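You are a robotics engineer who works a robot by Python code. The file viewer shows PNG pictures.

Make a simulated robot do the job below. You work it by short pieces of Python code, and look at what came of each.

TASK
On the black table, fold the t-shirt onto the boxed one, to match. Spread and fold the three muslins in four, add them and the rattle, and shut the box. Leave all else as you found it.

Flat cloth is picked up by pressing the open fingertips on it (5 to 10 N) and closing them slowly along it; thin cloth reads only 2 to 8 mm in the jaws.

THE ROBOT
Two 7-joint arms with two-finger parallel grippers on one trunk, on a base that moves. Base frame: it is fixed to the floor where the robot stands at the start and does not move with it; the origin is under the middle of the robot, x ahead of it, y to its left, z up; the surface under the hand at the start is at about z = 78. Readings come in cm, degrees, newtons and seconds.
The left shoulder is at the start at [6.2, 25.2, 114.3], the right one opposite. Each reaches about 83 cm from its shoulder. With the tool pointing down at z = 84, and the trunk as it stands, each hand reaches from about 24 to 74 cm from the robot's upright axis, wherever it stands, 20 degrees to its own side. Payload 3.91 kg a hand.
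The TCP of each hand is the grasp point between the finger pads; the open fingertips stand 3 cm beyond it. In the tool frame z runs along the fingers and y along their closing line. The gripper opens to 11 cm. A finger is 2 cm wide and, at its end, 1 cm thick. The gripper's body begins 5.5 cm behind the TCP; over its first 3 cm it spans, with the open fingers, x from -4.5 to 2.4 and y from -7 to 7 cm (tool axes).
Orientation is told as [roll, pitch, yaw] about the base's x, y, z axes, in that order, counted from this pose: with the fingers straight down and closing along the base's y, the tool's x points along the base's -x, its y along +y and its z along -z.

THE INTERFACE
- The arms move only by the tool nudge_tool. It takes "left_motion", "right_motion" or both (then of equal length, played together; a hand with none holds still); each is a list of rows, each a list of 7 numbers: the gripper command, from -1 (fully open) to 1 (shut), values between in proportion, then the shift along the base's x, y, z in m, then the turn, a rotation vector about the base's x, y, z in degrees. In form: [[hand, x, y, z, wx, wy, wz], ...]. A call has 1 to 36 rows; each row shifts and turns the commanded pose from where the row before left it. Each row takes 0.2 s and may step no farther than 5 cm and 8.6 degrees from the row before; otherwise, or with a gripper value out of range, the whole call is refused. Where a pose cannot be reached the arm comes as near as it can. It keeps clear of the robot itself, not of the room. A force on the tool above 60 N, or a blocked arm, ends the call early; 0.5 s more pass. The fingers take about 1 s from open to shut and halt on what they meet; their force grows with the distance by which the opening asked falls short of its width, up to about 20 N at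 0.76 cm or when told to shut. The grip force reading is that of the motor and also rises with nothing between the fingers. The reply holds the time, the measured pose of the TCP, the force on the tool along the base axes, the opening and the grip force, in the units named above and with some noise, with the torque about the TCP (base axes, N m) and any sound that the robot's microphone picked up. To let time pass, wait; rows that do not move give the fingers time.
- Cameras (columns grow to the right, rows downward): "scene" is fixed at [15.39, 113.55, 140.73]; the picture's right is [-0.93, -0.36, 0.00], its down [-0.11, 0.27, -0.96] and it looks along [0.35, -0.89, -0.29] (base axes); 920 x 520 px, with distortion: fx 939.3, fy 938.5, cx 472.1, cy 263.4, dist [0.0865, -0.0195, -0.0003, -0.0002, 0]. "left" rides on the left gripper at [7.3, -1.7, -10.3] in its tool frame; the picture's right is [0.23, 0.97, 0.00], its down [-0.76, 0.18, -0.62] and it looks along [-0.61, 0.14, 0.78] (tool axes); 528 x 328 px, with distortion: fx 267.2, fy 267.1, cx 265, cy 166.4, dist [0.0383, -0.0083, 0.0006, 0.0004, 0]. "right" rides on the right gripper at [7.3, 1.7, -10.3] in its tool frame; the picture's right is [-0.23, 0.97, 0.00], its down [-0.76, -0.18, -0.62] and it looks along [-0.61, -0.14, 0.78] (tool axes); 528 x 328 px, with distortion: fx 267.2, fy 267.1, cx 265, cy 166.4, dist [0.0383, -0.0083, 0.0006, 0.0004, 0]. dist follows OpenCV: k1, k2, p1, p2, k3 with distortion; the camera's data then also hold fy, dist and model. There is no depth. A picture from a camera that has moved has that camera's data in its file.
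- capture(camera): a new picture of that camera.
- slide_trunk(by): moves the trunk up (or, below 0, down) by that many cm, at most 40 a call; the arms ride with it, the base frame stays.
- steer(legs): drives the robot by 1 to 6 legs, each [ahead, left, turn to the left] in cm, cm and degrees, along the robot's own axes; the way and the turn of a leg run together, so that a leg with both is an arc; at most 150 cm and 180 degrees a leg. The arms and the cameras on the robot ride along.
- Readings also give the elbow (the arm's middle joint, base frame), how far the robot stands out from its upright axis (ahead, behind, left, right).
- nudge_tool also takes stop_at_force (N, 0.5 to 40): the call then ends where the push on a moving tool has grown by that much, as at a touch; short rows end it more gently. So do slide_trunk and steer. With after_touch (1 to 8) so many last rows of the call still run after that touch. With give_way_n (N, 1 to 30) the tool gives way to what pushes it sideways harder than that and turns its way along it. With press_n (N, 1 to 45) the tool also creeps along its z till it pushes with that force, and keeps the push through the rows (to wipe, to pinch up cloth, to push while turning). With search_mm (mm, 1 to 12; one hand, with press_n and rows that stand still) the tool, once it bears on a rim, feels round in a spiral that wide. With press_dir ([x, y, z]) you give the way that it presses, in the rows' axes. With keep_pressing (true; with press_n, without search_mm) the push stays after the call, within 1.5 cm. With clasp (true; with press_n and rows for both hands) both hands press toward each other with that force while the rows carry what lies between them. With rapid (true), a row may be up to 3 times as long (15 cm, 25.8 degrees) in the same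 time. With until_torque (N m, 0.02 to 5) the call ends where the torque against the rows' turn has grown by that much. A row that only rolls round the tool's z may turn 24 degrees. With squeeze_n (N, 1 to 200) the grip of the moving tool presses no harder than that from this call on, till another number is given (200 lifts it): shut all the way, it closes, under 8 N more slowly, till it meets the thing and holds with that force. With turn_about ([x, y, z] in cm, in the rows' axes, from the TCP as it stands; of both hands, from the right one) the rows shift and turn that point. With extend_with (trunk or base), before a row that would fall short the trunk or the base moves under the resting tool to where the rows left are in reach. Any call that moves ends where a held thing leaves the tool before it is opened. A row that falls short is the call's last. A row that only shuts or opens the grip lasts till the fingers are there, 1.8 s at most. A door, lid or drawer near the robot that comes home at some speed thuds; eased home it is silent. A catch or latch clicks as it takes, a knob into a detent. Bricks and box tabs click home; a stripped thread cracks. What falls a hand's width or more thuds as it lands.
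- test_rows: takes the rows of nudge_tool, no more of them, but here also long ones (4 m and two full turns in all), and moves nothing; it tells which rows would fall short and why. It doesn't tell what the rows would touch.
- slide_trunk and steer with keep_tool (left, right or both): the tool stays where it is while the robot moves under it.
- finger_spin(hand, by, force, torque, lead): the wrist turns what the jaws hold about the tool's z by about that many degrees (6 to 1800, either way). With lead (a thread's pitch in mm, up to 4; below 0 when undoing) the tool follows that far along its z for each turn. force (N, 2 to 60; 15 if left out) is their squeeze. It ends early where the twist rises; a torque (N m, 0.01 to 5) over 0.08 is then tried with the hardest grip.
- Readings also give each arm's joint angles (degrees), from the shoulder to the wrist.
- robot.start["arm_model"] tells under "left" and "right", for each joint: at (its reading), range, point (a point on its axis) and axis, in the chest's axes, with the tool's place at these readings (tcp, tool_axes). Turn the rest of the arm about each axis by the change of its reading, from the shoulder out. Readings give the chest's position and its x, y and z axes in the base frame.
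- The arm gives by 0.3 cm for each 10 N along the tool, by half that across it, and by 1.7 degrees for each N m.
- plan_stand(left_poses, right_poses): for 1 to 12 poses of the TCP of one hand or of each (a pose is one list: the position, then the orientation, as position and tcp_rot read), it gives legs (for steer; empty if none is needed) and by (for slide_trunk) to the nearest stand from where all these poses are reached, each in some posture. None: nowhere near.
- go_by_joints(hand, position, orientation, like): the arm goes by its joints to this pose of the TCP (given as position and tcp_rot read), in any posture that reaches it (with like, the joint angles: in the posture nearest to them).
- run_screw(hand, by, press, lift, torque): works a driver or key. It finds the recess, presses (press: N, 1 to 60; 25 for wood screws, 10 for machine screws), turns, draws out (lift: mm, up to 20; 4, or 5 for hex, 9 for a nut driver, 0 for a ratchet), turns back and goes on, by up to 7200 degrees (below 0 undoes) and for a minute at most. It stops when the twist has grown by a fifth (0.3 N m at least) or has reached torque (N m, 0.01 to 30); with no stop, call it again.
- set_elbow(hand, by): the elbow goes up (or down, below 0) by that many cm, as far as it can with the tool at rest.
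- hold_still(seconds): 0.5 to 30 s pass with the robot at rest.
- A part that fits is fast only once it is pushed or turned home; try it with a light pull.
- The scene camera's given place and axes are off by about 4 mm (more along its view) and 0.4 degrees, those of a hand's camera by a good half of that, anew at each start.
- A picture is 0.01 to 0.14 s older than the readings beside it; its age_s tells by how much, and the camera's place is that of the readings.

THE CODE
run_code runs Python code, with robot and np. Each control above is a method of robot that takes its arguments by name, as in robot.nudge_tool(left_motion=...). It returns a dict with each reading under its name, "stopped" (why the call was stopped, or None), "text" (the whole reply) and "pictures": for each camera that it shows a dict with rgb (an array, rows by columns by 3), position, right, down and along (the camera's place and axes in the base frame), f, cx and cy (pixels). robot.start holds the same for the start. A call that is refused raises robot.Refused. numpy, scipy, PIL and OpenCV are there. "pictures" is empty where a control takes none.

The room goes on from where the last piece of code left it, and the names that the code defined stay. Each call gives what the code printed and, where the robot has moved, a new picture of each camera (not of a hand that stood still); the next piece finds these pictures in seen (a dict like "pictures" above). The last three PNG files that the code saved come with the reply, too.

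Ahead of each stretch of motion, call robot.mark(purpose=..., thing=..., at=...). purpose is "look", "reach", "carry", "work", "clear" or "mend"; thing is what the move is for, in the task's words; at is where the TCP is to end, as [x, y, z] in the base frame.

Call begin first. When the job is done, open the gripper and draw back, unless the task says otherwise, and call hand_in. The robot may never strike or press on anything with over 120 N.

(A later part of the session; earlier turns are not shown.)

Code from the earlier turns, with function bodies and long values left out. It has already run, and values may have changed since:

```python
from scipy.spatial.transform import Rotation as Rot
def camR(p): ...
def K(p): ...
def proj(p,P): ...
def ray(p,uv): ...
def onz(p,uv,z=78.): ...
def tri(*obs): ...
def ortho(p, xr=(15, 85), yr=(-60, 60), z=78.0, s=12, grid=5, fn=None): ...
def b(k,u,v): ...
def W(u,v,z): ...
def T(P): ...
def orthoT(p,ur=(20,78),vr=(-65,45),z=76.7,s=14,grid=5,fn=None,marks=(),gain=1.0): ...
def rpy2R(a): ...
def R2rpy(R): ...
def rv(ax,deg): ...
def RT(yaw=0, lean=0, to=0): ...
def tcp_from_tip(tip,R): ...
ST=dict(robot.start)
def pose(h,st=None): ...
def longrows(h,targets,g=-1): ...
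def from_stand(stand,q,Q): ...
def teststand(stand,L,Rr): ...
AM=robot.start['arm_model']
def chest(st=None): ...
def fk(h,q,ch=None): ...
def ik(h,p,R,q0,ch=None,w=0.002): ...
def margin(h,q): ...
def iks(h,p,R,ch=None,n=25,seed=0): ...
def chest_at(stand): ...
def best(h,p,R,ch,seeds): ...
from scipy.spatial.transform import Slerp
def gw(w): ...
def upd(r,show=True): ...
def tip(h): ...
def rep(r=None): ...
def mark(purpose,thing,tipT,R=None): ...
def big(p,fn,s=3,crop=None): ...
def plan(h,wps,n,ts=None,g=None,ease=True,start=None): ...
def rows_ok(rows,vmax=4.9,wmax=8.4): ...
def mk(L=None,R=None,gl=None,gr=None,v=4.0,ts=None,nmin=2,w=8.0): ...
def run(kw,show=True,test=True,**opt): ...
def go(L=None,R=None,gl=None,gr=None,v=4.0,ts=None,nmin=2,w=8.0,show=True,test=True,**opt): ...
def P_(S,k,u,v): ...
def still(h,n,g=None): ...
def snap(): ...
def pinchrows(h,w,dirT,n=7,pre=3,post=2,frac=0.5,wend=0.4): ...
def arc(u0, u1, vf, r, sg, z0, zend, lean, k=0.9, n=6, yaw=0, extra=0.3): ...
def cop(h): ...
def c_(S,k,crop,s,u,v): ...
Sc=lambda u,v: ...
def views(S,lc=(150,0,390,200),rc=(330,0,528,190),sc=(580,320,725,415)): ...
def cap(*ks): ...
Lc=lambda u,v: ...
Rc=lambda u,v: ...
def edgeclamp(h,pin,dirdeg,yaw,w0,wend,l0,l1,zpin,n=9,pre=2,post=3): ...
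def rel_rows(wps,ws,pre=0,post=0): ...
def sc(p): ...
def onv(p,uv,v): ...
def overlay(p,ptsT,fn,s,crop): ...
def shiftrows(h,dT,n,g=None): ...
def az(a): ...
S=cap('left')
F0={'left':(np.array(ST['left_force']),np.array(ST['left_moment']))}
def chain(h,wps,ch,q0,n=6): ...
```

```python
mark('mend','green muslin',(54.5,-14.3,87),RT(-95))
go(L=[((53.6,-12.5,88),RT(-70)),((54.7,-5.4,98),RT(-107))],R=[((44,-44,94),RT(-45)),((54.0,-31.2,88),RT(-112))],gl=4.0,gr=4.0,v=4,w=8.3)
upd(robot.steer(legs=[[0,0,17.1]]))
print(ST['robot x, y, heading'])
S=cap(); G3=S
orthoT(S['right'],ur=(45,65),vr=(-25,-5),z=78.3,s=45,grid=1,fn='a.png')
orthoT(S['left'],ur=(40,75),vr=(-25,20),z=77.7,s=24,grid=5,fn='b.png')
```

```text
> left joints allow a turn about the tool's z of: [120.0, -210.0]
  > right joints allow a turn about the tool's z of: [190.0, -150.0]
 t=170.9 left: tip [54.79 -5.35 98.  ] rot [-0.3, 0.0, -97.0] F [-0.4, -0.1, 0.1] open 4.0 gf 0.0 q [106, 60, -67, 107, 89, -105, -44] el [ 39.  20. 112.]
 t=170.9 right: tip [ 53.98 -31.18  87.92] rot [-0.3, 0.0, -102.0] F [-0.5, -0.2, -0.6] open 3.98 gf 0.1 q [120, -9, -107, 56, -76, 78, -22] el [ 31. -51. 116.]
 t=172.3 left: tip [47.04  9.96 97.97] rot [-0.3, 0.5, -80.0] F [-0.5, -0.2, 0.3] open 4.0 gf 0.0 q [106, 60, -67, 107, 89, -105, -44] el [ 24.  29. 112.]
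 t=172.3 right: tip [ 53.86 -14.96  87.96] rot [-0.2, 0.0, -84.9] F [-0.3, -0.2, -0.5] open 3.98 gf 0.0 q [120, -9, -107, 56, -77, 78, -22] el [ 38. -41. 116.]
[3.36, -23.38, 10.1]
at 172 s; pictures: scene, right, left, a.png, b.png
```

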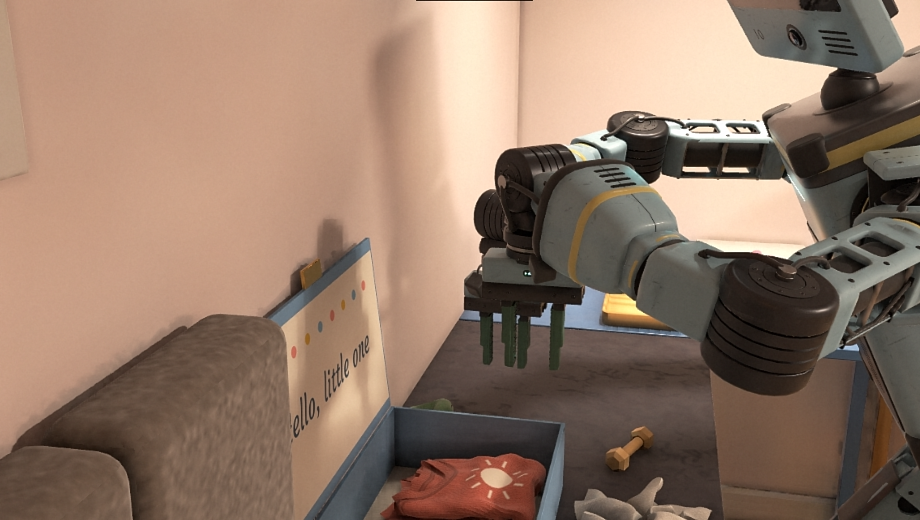

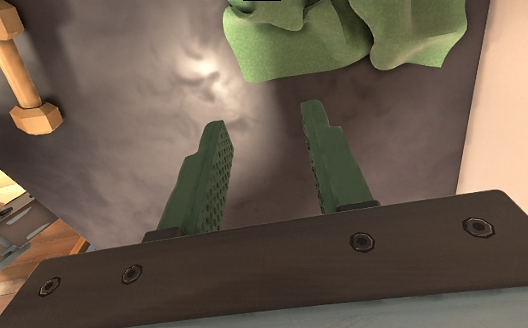

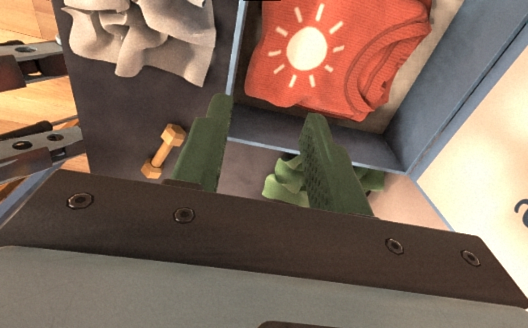

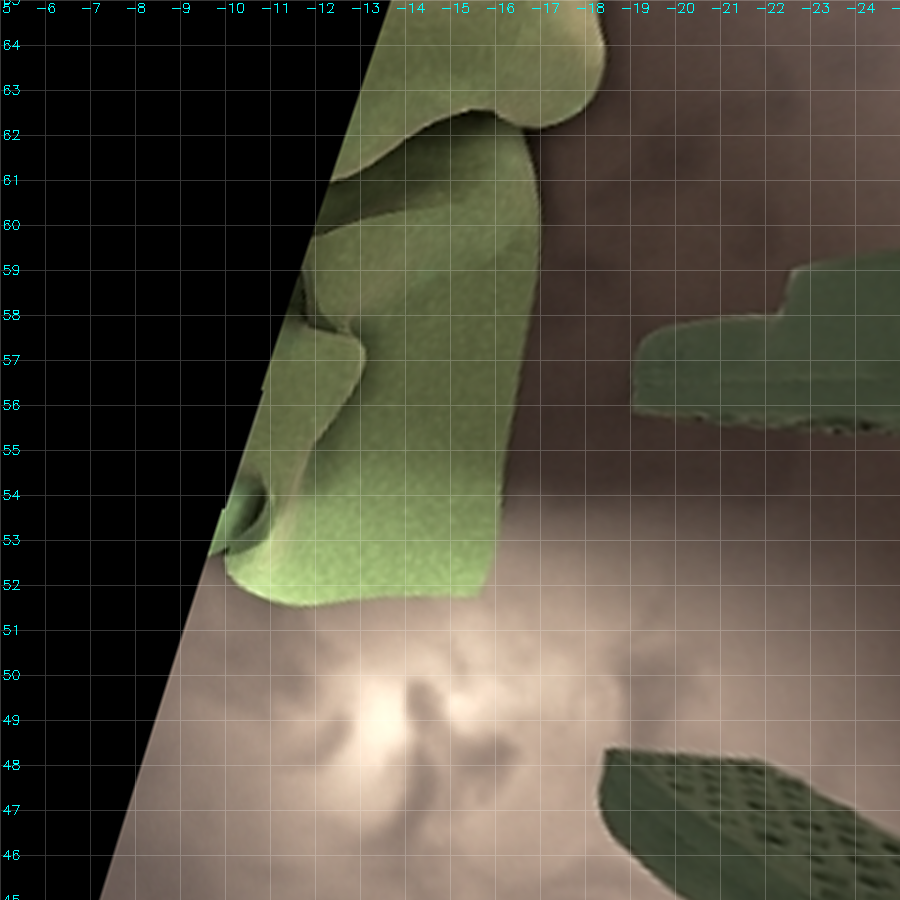

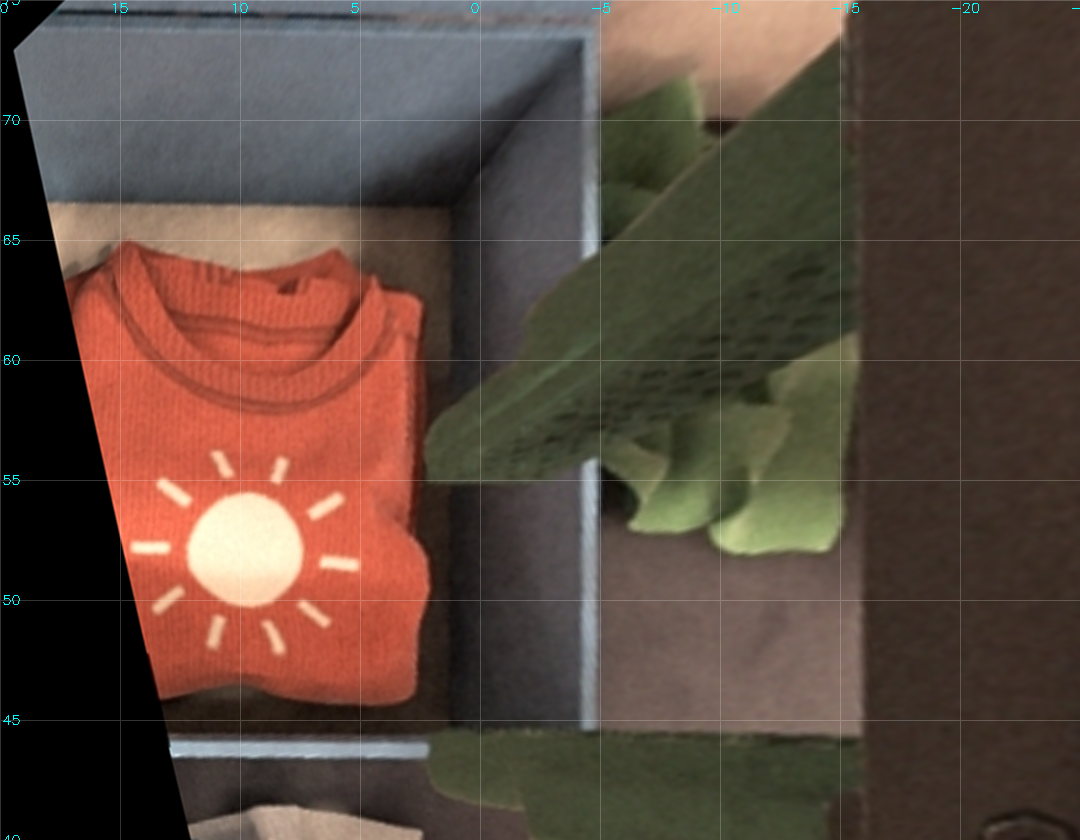

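```python
def base0(h): F0[h]=(np.array(ST[h+'_force'],float),np.array(ST[h+'_moment'],float))
def cop2(h):
    F=T(np.array(ST[h+'_force'])-F0[h][0]); M=T(np.array(ST[h+'_moment'])-F0[h][1])*100; p,R=pose(h); r0=T(3*R[:,2]); M=M-np.cross(r0,F)
    c=np.array([-M[1]/F[2],M[0]/F[2],0]); y=T(R[:,1]); x=T(R[:,0])
    print(h,'CoP uv',c[:2].round(2),'along tool y (az %.0f)'%np.degrees(np.arctan2(y[1],y[0])),round(c@y,2),'tool x',round(c@x,2),'F',F.round(1))
mark('reach','green muslin',(54.75,-14.95,78.3),RT(-97))
go(R=[((54.75,-14.95,79.1),RT(-97))],v=2.5,nmin=5,show=False); base0('right'); print(F0['right'],tip('right'))
run({'right_motion':still('right',6)},test=False,press_n=8,keep_pressing=True)
cop2('right')
```

```text
(array([-0.3, -0.2, -0.5]), array([ 0.03, -0.03,  0.01])) [ 54.71092952 -14.91236227  79.07002285]
  > right joints allow a turn about the tool's z of: [190.0, -140.0]
 t=175.3 left: tip [47.   10.03 97.96] rot [-0.3, 0.5, -79.9] F [-0.4, 0.0, 0.1] open 4.0 gf 0.0 q [106, 60, -67, 107, 89, -105, -44] el [ 24.  29. 112.]
 t=175.3 right: tip [ 54.77 -14.83  78.27] rot [0.0, 0.2, -86.8] F [0.1, -1.4, 9.4] open 3.98 gf 0.0 q [109, -13, -111, 45, -81, 72, -25] el [ 37. -38. 109.]
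right CoP uv [ 0.07 -0.06] along tool y (az -7) 0.08 tool x -0.06 F [ 0.2 -1.3  9.9]
at 175 s; pictures: scene, right
```

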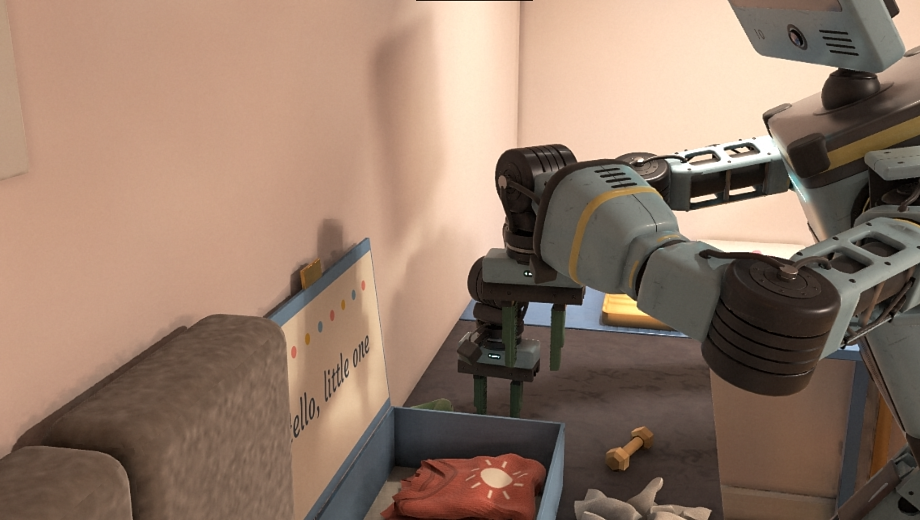

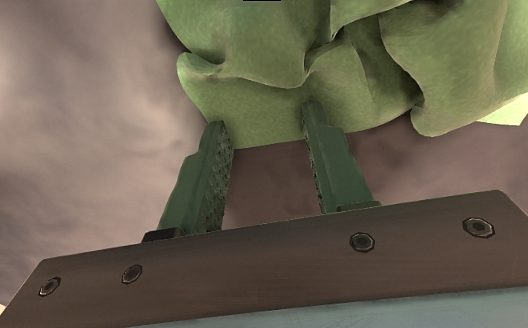

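```python
run({'right_motion':pinchrows('right',4.0,az(-7),n=10,pre=0,frac=0.0)},test=False,press_n=8)
cop2('right')
S=cap('right'); big(S['right'],'a.png',s=6,crop=(170,20,370,200))
```

```text
> right joints allow a turn about the tool's z of: [190.0, -140.0]
 t=179.9 left: tip [46.99 10.04 98.01] rot [-0.3, 0.5, -79.9] F [-0.3, -0.3, 0.2] open 4.0 gf 0.1 q [106, 60, -67, 107, 89, -105, -44] el [ 24.  29. 112.]
 t=179.9 right: tip [ 54.75 -14.81  78.28] rot [-0.1, 0.2, -86.7] F [0.3, -0.5, 8.2] open 0.2 gf 20.5 q [109, -14, -111, 45, -81, 72, -25] el [ 37. -38. 109.]
right CoP uv [0.27 0.05] along tool y (az -7) 0.26 tool x 0.08 F [ 0.5 -0.4  8.7]
at 180 s; pictures: scene, right, a.png
```

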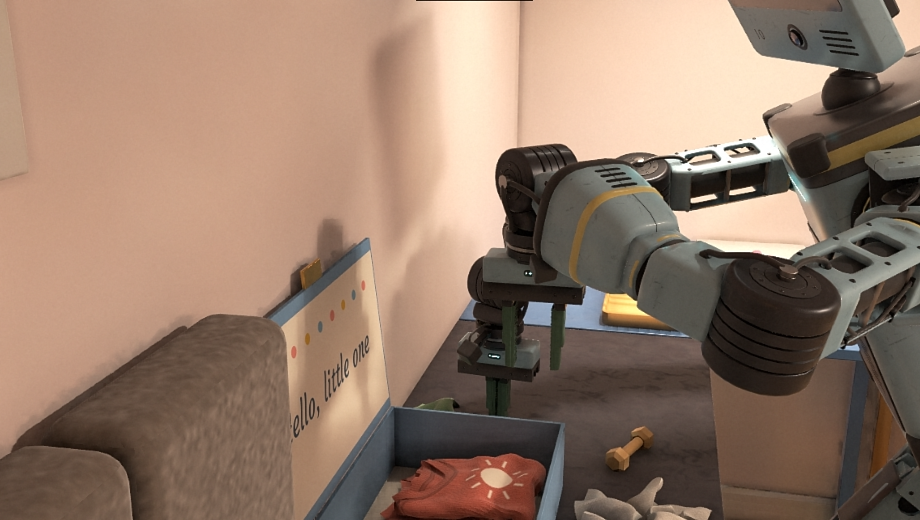

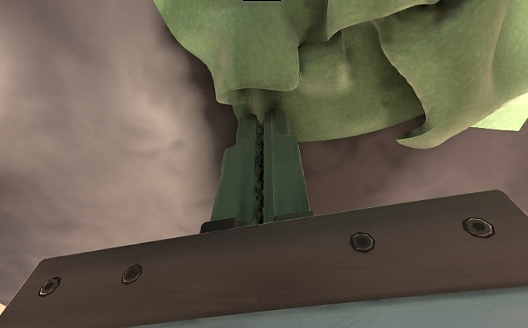

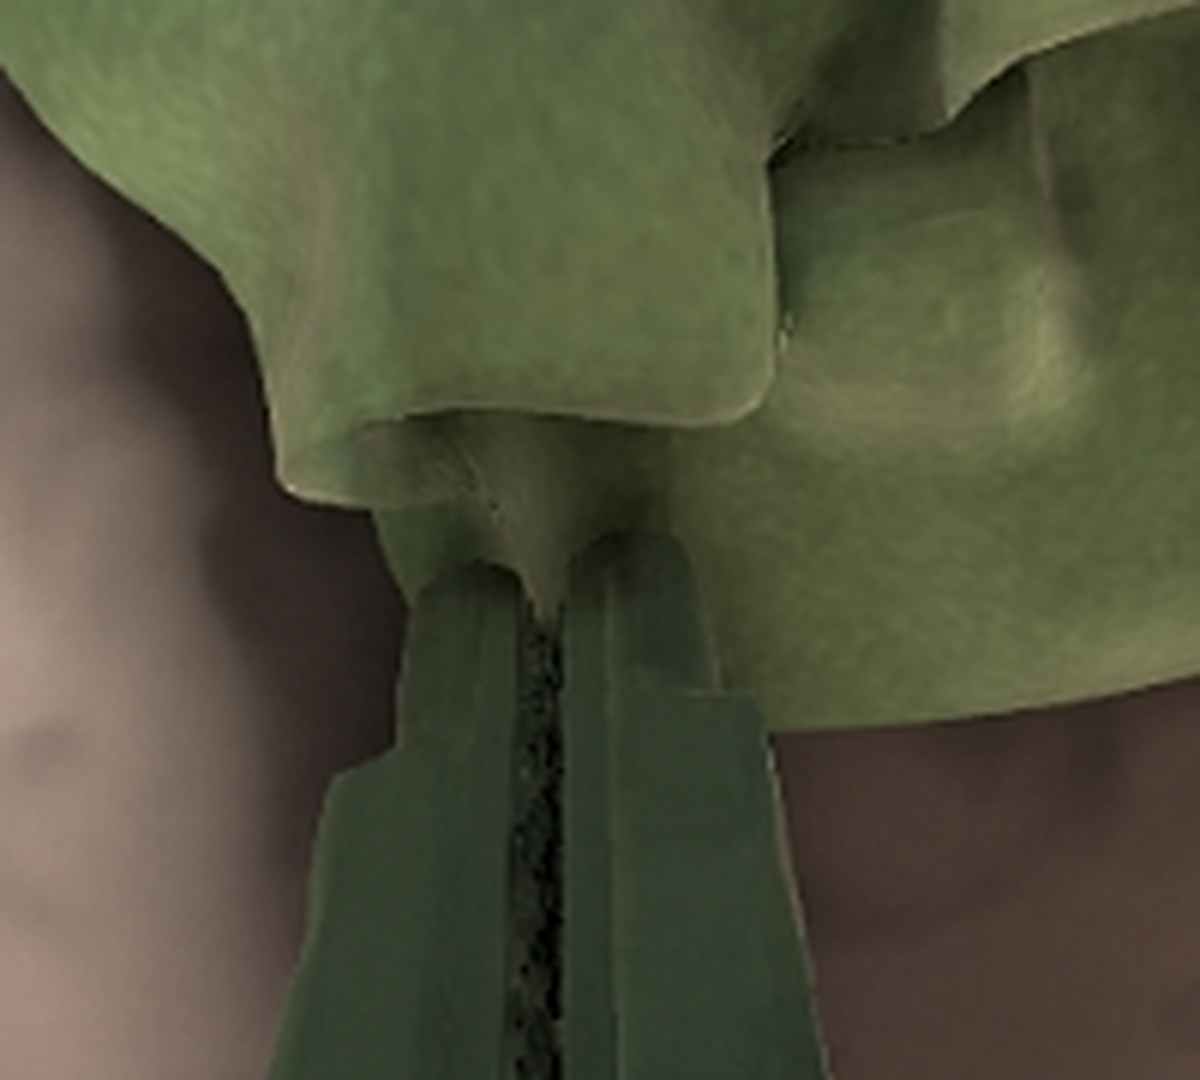

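```python
mark('work','green muslin',(45,-46,80.5),RT(-104))
go(R=[((54.0,-16.5,80.6),RT(-98)),((49.5,-31,81),RT(-101)),((45,-46,80.5),RT(-104))],L=[((47.3,9,98),RT(-91)),((50,-5,96),RT(-97)),((52,-19,90),RT(-104))],ts=[0.12,0.56,1],v=2.6)
S=cap(); G4=S
orthoT(S['left'],ur=(40,72),vr=(-50,-8),z=77.7,s=24,grid=2,fn='a.png')
big(S['scene'],'b.png',s=5,crop=(380,300,660,480))
```

```text
> left joints allow a turn about the tool's z of: [130.0, -210.0]
  > right joints allow a turn about the tool's z of: [180.0, -160.0]
 t=183.9 left: tip [ 52.02 -19.02  89.91] rot [-0.2, 0.2, -93.9] F [-0.4, -0.4, 0.2] open 4.0 gf 0.2 q [106, 16, -80, 86, 80, -96, -36] el [ 38.   8. 109.]
 t=183.9 right: tip [ 44.95 -46.06  80.16] rot [-0.2, -0.4, -94.1] F [-0.3, -0.1, -0.5] open 0.2 gf 20.2 q [124, 43, -123, 110, -94, 63, -9] el [ 32. -70. 117.]
at 184 s; pictures: scene, right, left, a.png, b.png
```

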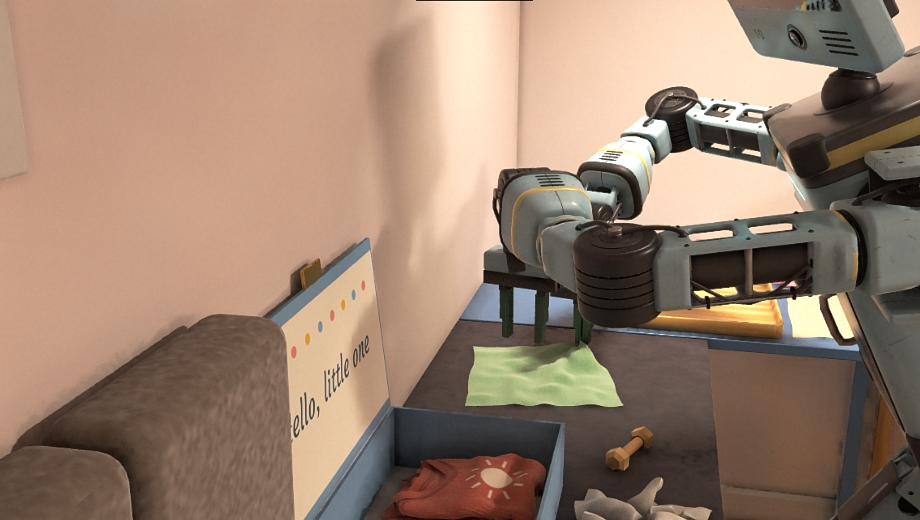

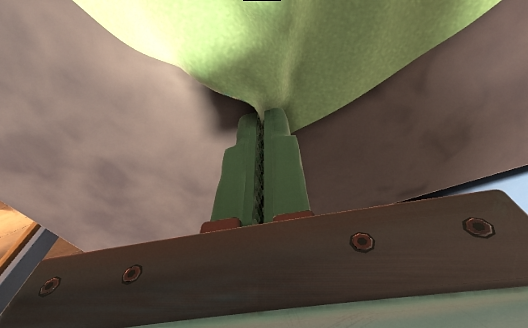

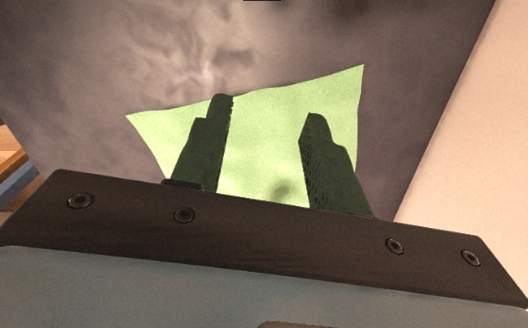

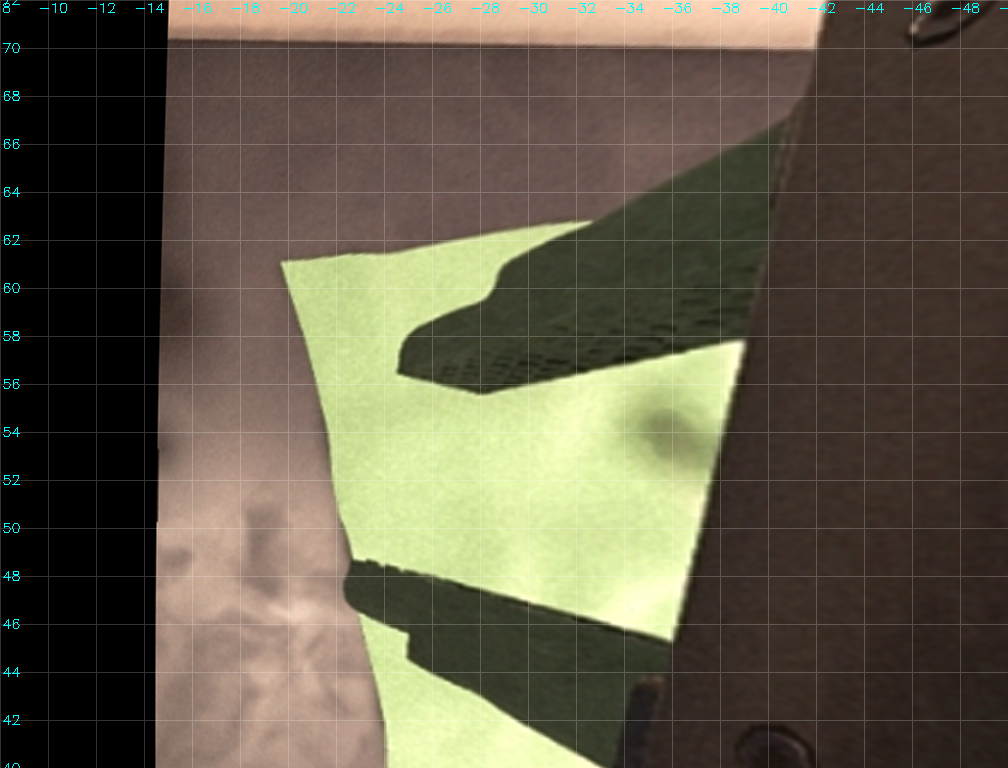

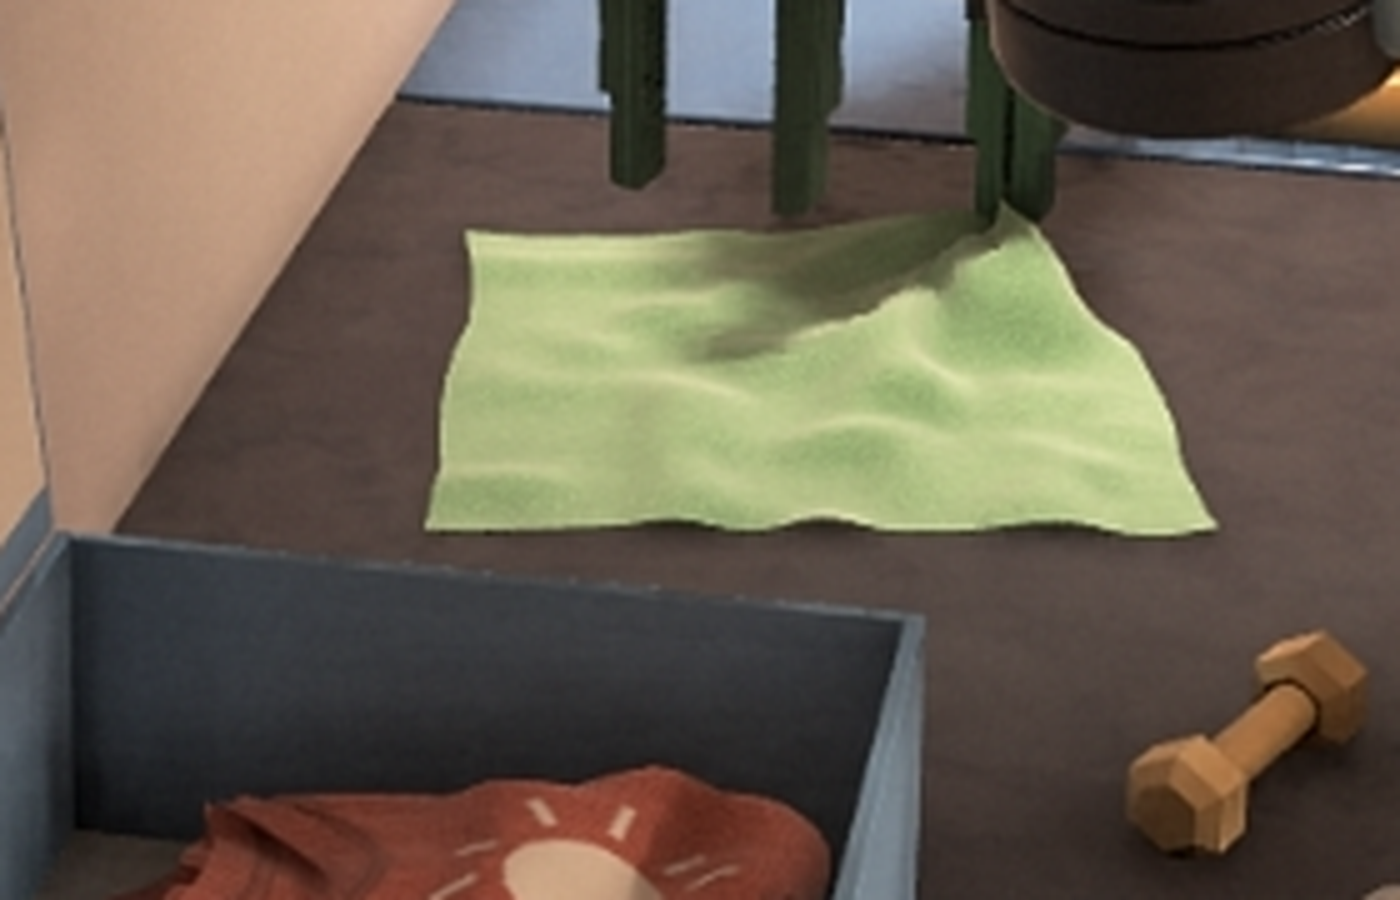

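```python
orthoT(S['left'],ur=(32,68),vr=(-46,-14),z=77.7,s=28,grid=2,fn='a.png')
orthoT(sc(S['scene']),ur=(30,70),vr=(-56,-14),z=77.7,s=24,grid=2,fn='b.png')
big(S['right'],'c.png',s=3)
for uv in [(126,114.7),(363.3,64.5)]: print(T(onz(S['left'],uv,77.7)).round(2))
for uv in [(468,232),(427,528),(1218,526)]: print(T(onz(sc(S['scene']),c_(S,'scene',(380,300),5,*uv)[1],77.7)).round(2))
```

```text
[ 37.39 -24.63  77.7 ]
[ 61.09 -19.78  77.7 ]
[ 64.4  -44.88  77.7 ]
[ 61.04 -20.69  77.7 ]
[ 37.17 -25.71  77.7 ]
at 184 s; pictures: a.png, b.png, c.png
```

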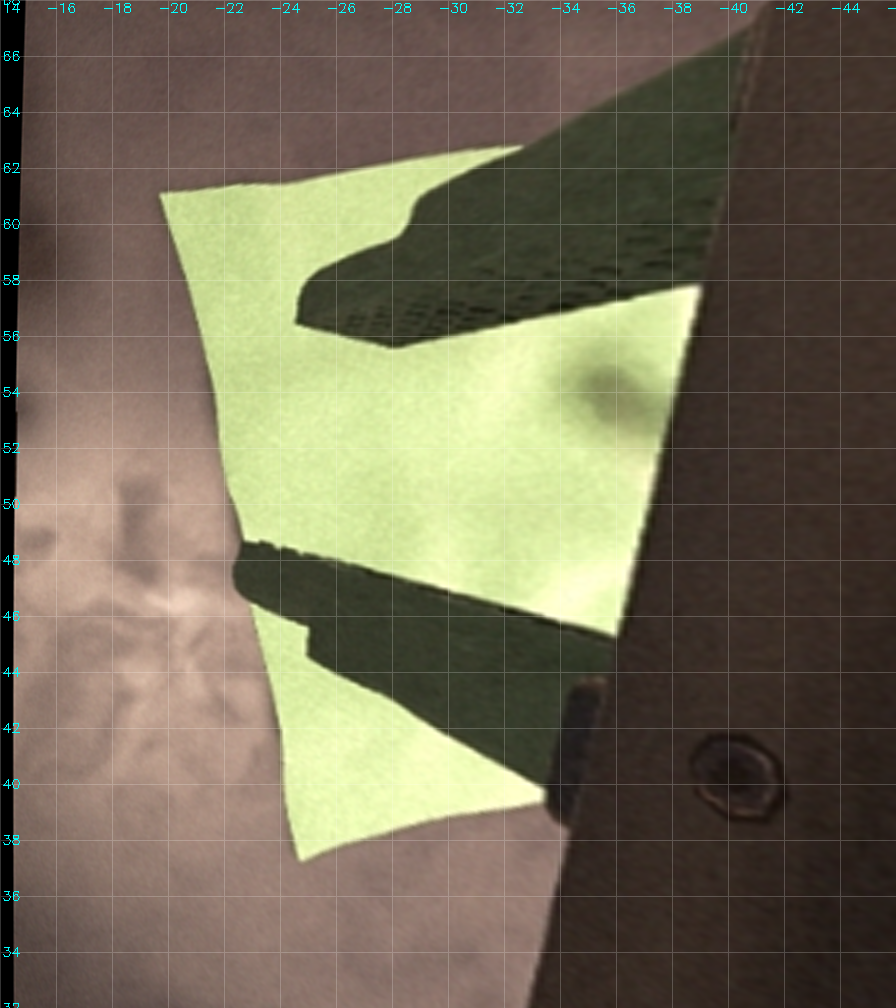

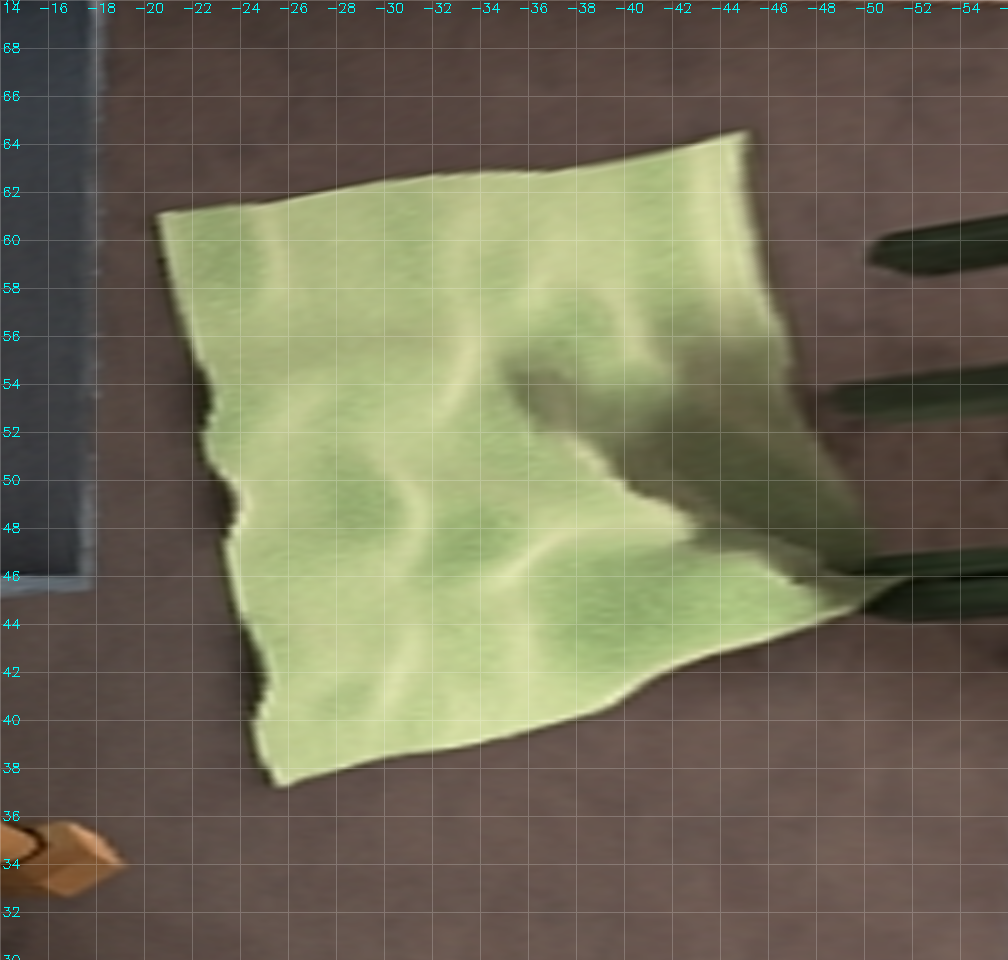

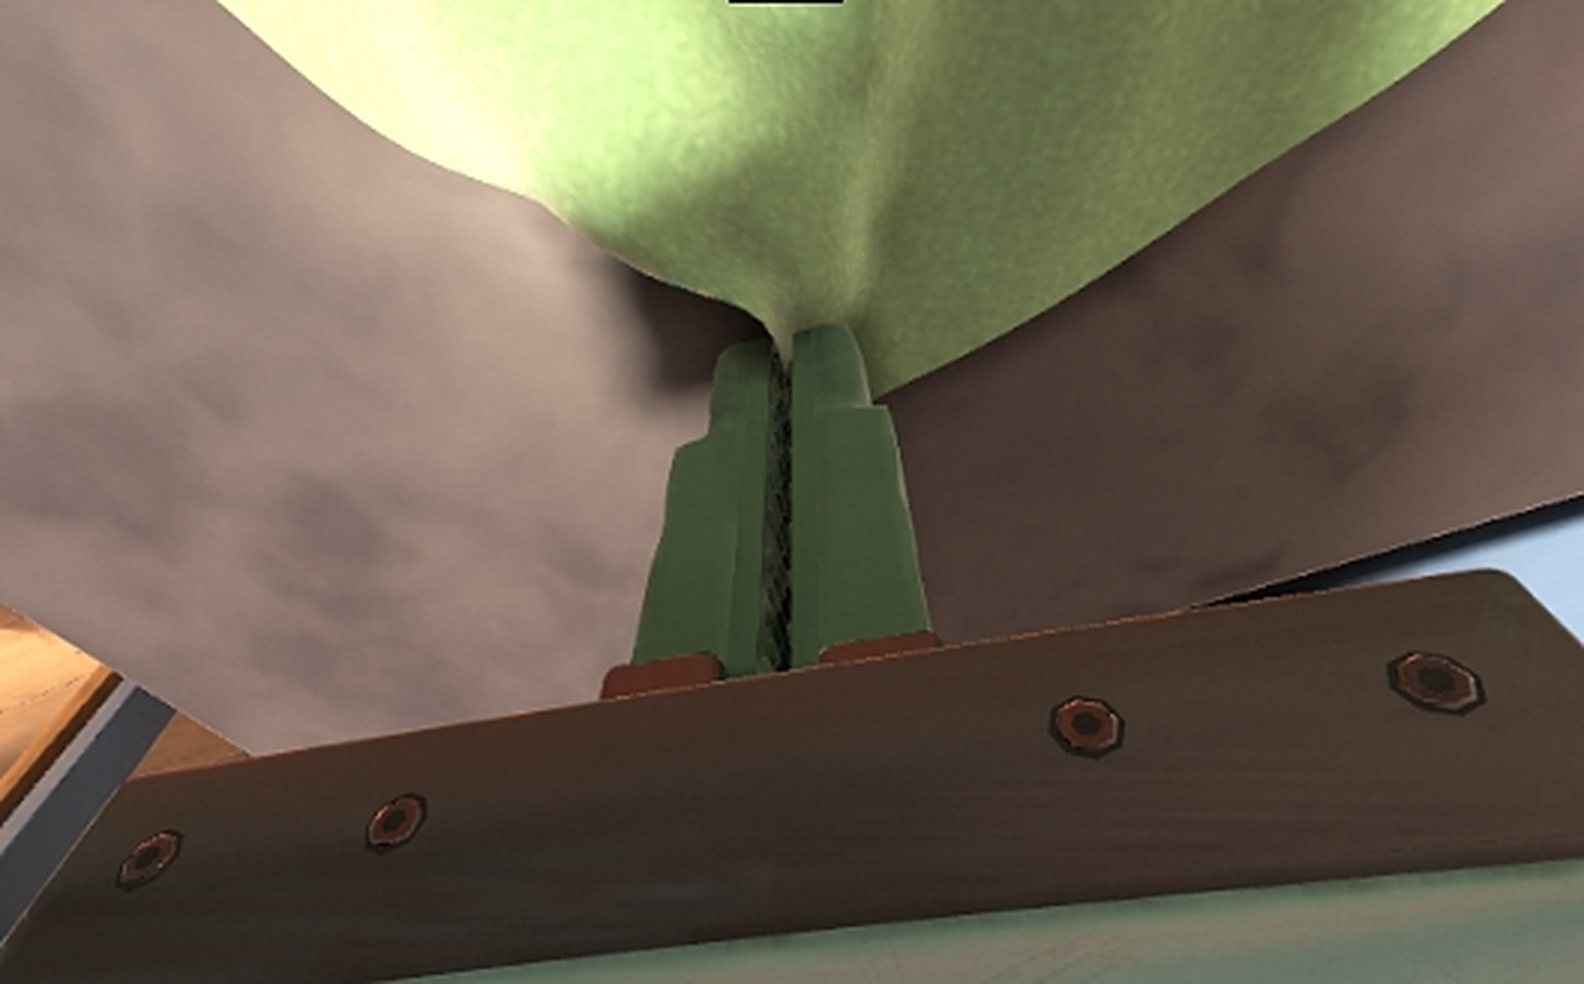

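```python
def cop2(h,show=True):
    F=T(np.array(ST[h+'_force'])-F0[h][0]); M=T(np.array(ST[h+'_moment'])-F0[h][1])*100; p,R=pose(h); r0=T(3*R[:,2]); M=M-np.cross(r0,F)
    c=np.array([-M[1]/F[2],M[0]/F[2],0]); y=T(R[:,1]); x=T(R[:,0])
    if show: print(h,'CoP along tool y (az %.0f)'%np.degrees(np.arctan2(y[1],y[0])),round(c@y,2),'tool x',round(c@x,2),'F',F.round(1),'tip',tip(h).round(2))
    return c@y
mark('reach','green muslin',(40.6,-25.3,77.6),RT(-79))
go(L=[((42,-24.4,82.5),RT(-82)),((40.6,-25.3,78.5),RT(-79))],v=3,nmin=5,show=False); base0('left')
run({'left_motion':still('left',6)},show=False,test=False,press_n=8,keep_pressing=True)
c=cop2('left')
if abs(c)<1.3:
    run({'left_motion':pinchrows('left',4.0,az(11),n=9,pre=0,frac=0.0)},test=False,press_n=8)
S=cap('left','scene'); big(S['left'],'a.png',s=4,crop=(120,0,420,220)); big(S['scene'],'b.png',s=5,crop=(440,300,680,440))
```

```text
left CoP along tool y (az 11) -0.1 tool x 0.17 F [-0.9  0.9  7.1] tip [ 40.62 -25.27  77.68]
  > left joints allow a turn about the tool's z of: [180.0, -180.0]
 t=191.8 left: tip [ 40.62 -25.35  77.68] rot [0.1, -0.6, -69.5] F [-0.9, -0.5, 8.8] open 0.22 gf 19.7 q [92, 11, -88, 98, 66, -89, 7] el [ 36.   5. 101.]
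 t=191.8 right: tip [ 44.94 -46.02  80.2 ] rot [0.3, -0.2, -94.1] F [-0.3, -0.2, -0.5] open 0.2 gf 19.7 q [124, 43, -123, 111, -94, 63, -9] el [ 31. -70. 117.]
at 192 s; pictures: scene, left, a.png, b.png
```

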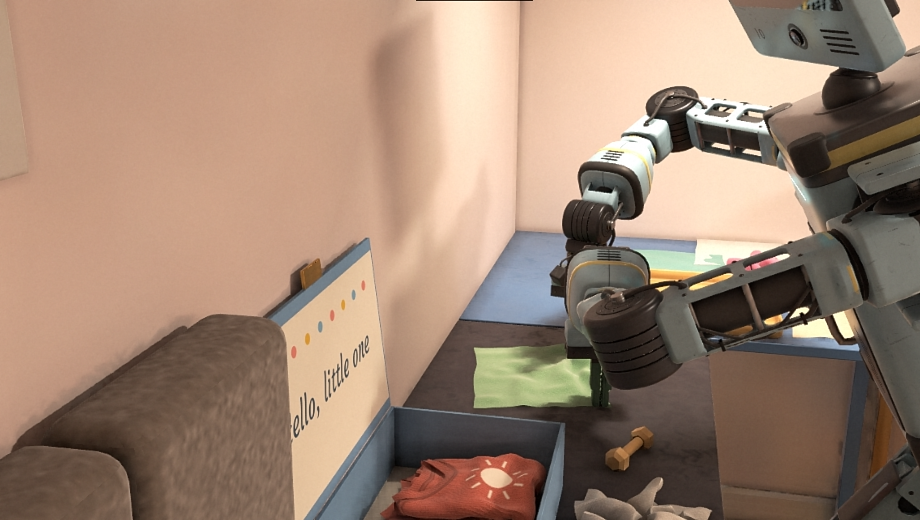

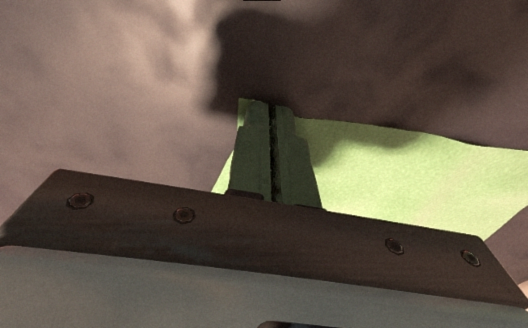

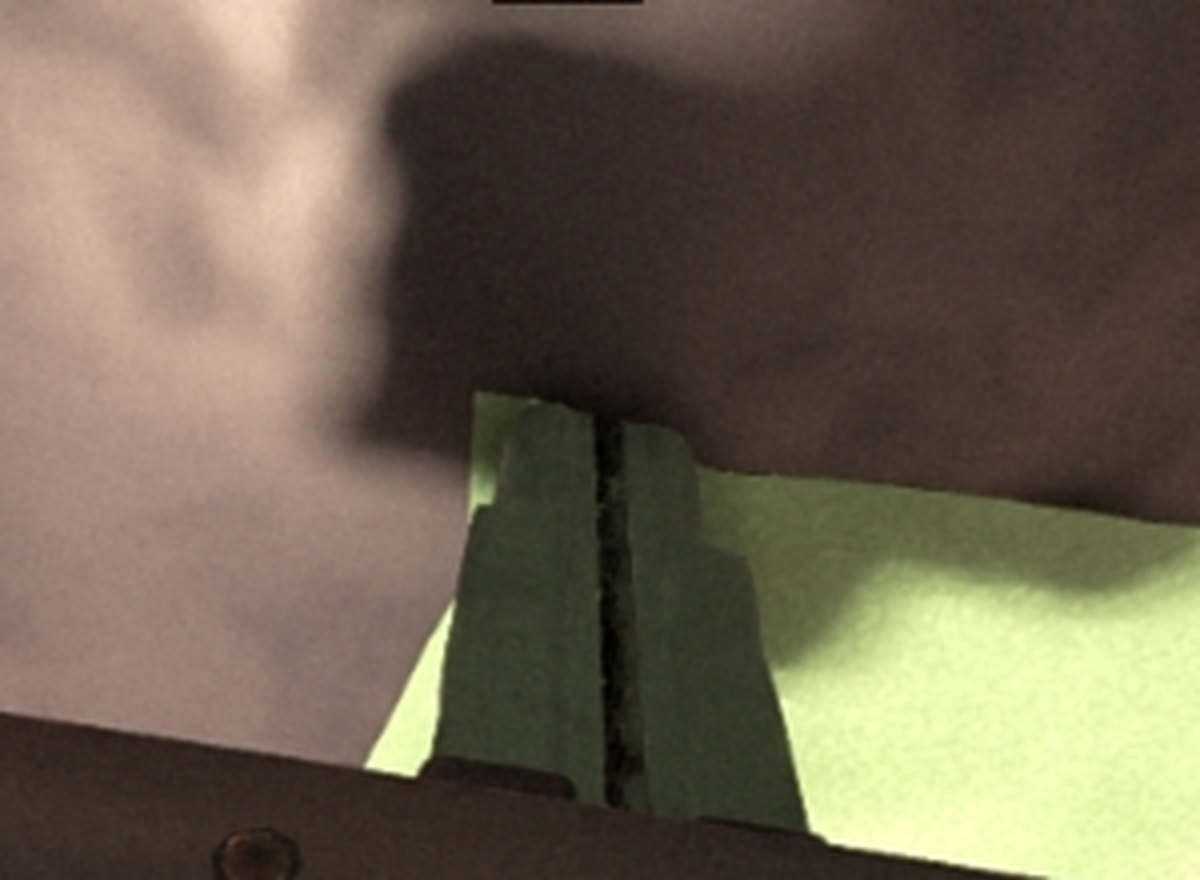

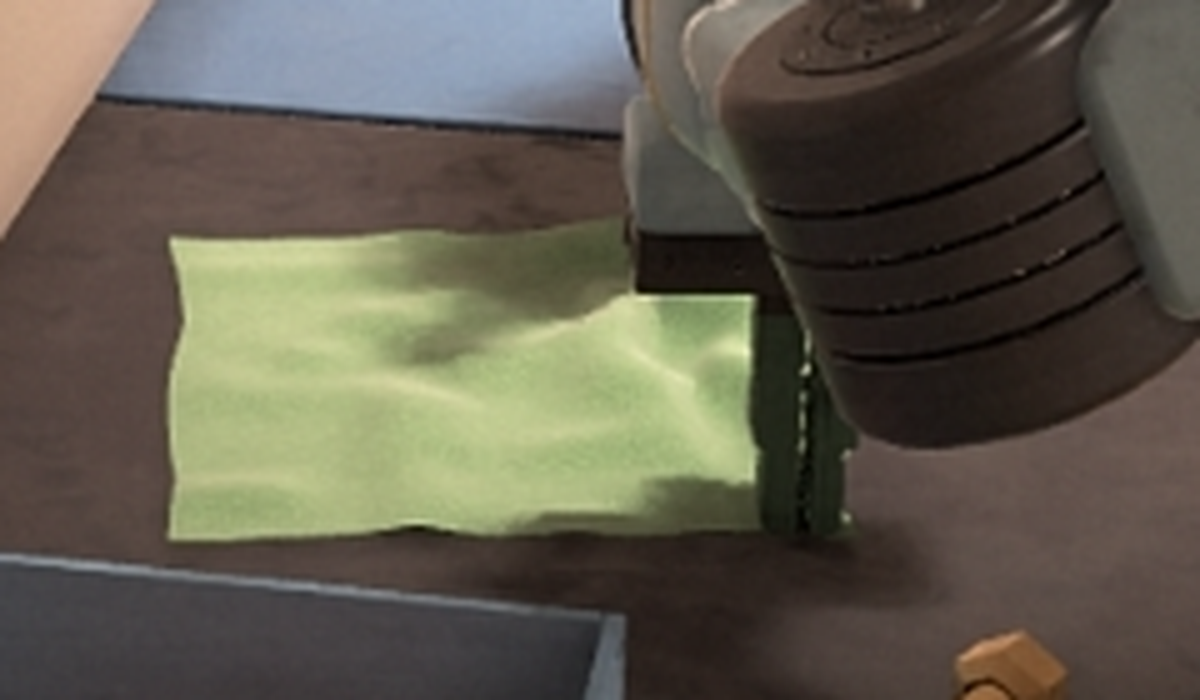

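```python
mark('work','green muslin',(33,-21.5,80),RT(-90))
go(L=[((39.6,-24.6,80.2),RT(-81)),((33,-21.5,79.8),RT(-90))],R=[((43,-46,80.8),RT(-99)),((33,-43.8,80.4),RT(-90))],ts=[0.3,1],v=1.8)
S=cap(); G5=S
orthoT(S['left'],ur=(26,62),vr=(-48,-14),z=77.7,s=28,grid=2,fn='a.png')
orthoT(sc(S['scene']),ur=(26,62),vr=(-52,-14),z=77.7,s=24,grid=2,fn='b.png')
big(S['scene'],'c.png',s=5,crop=(470,300,710,440))
```

```text
> left joints allow a turn about the tool's z of: [190.0, -170.0]
  > right joints allow a turn about the tool's z of: [180.0, -180.0]
 t=194.9 left: tip [ 32.98 -21.43  79.43] rot [0.2, 0.2, -79.6] F [-0.1, -0.6, 0.3] open 0.2 gf 19.9 q [91, 18, -90, 118, 65, -94, 9] el [ 35.   9. 101.]
 t=194.9 right: tip [ 33.02 -43.84  80.36] rot [-0.2, 0.0, -80.2] F [-0.3, 0.2, -0.4] open 0.2 gf 20.2 q [125, 47, -126, 134, -107, 65, 0] el [ 30. -71. 116.]
at 195 s; pictures: scene, right, left, a.png, b.png, c.png
```

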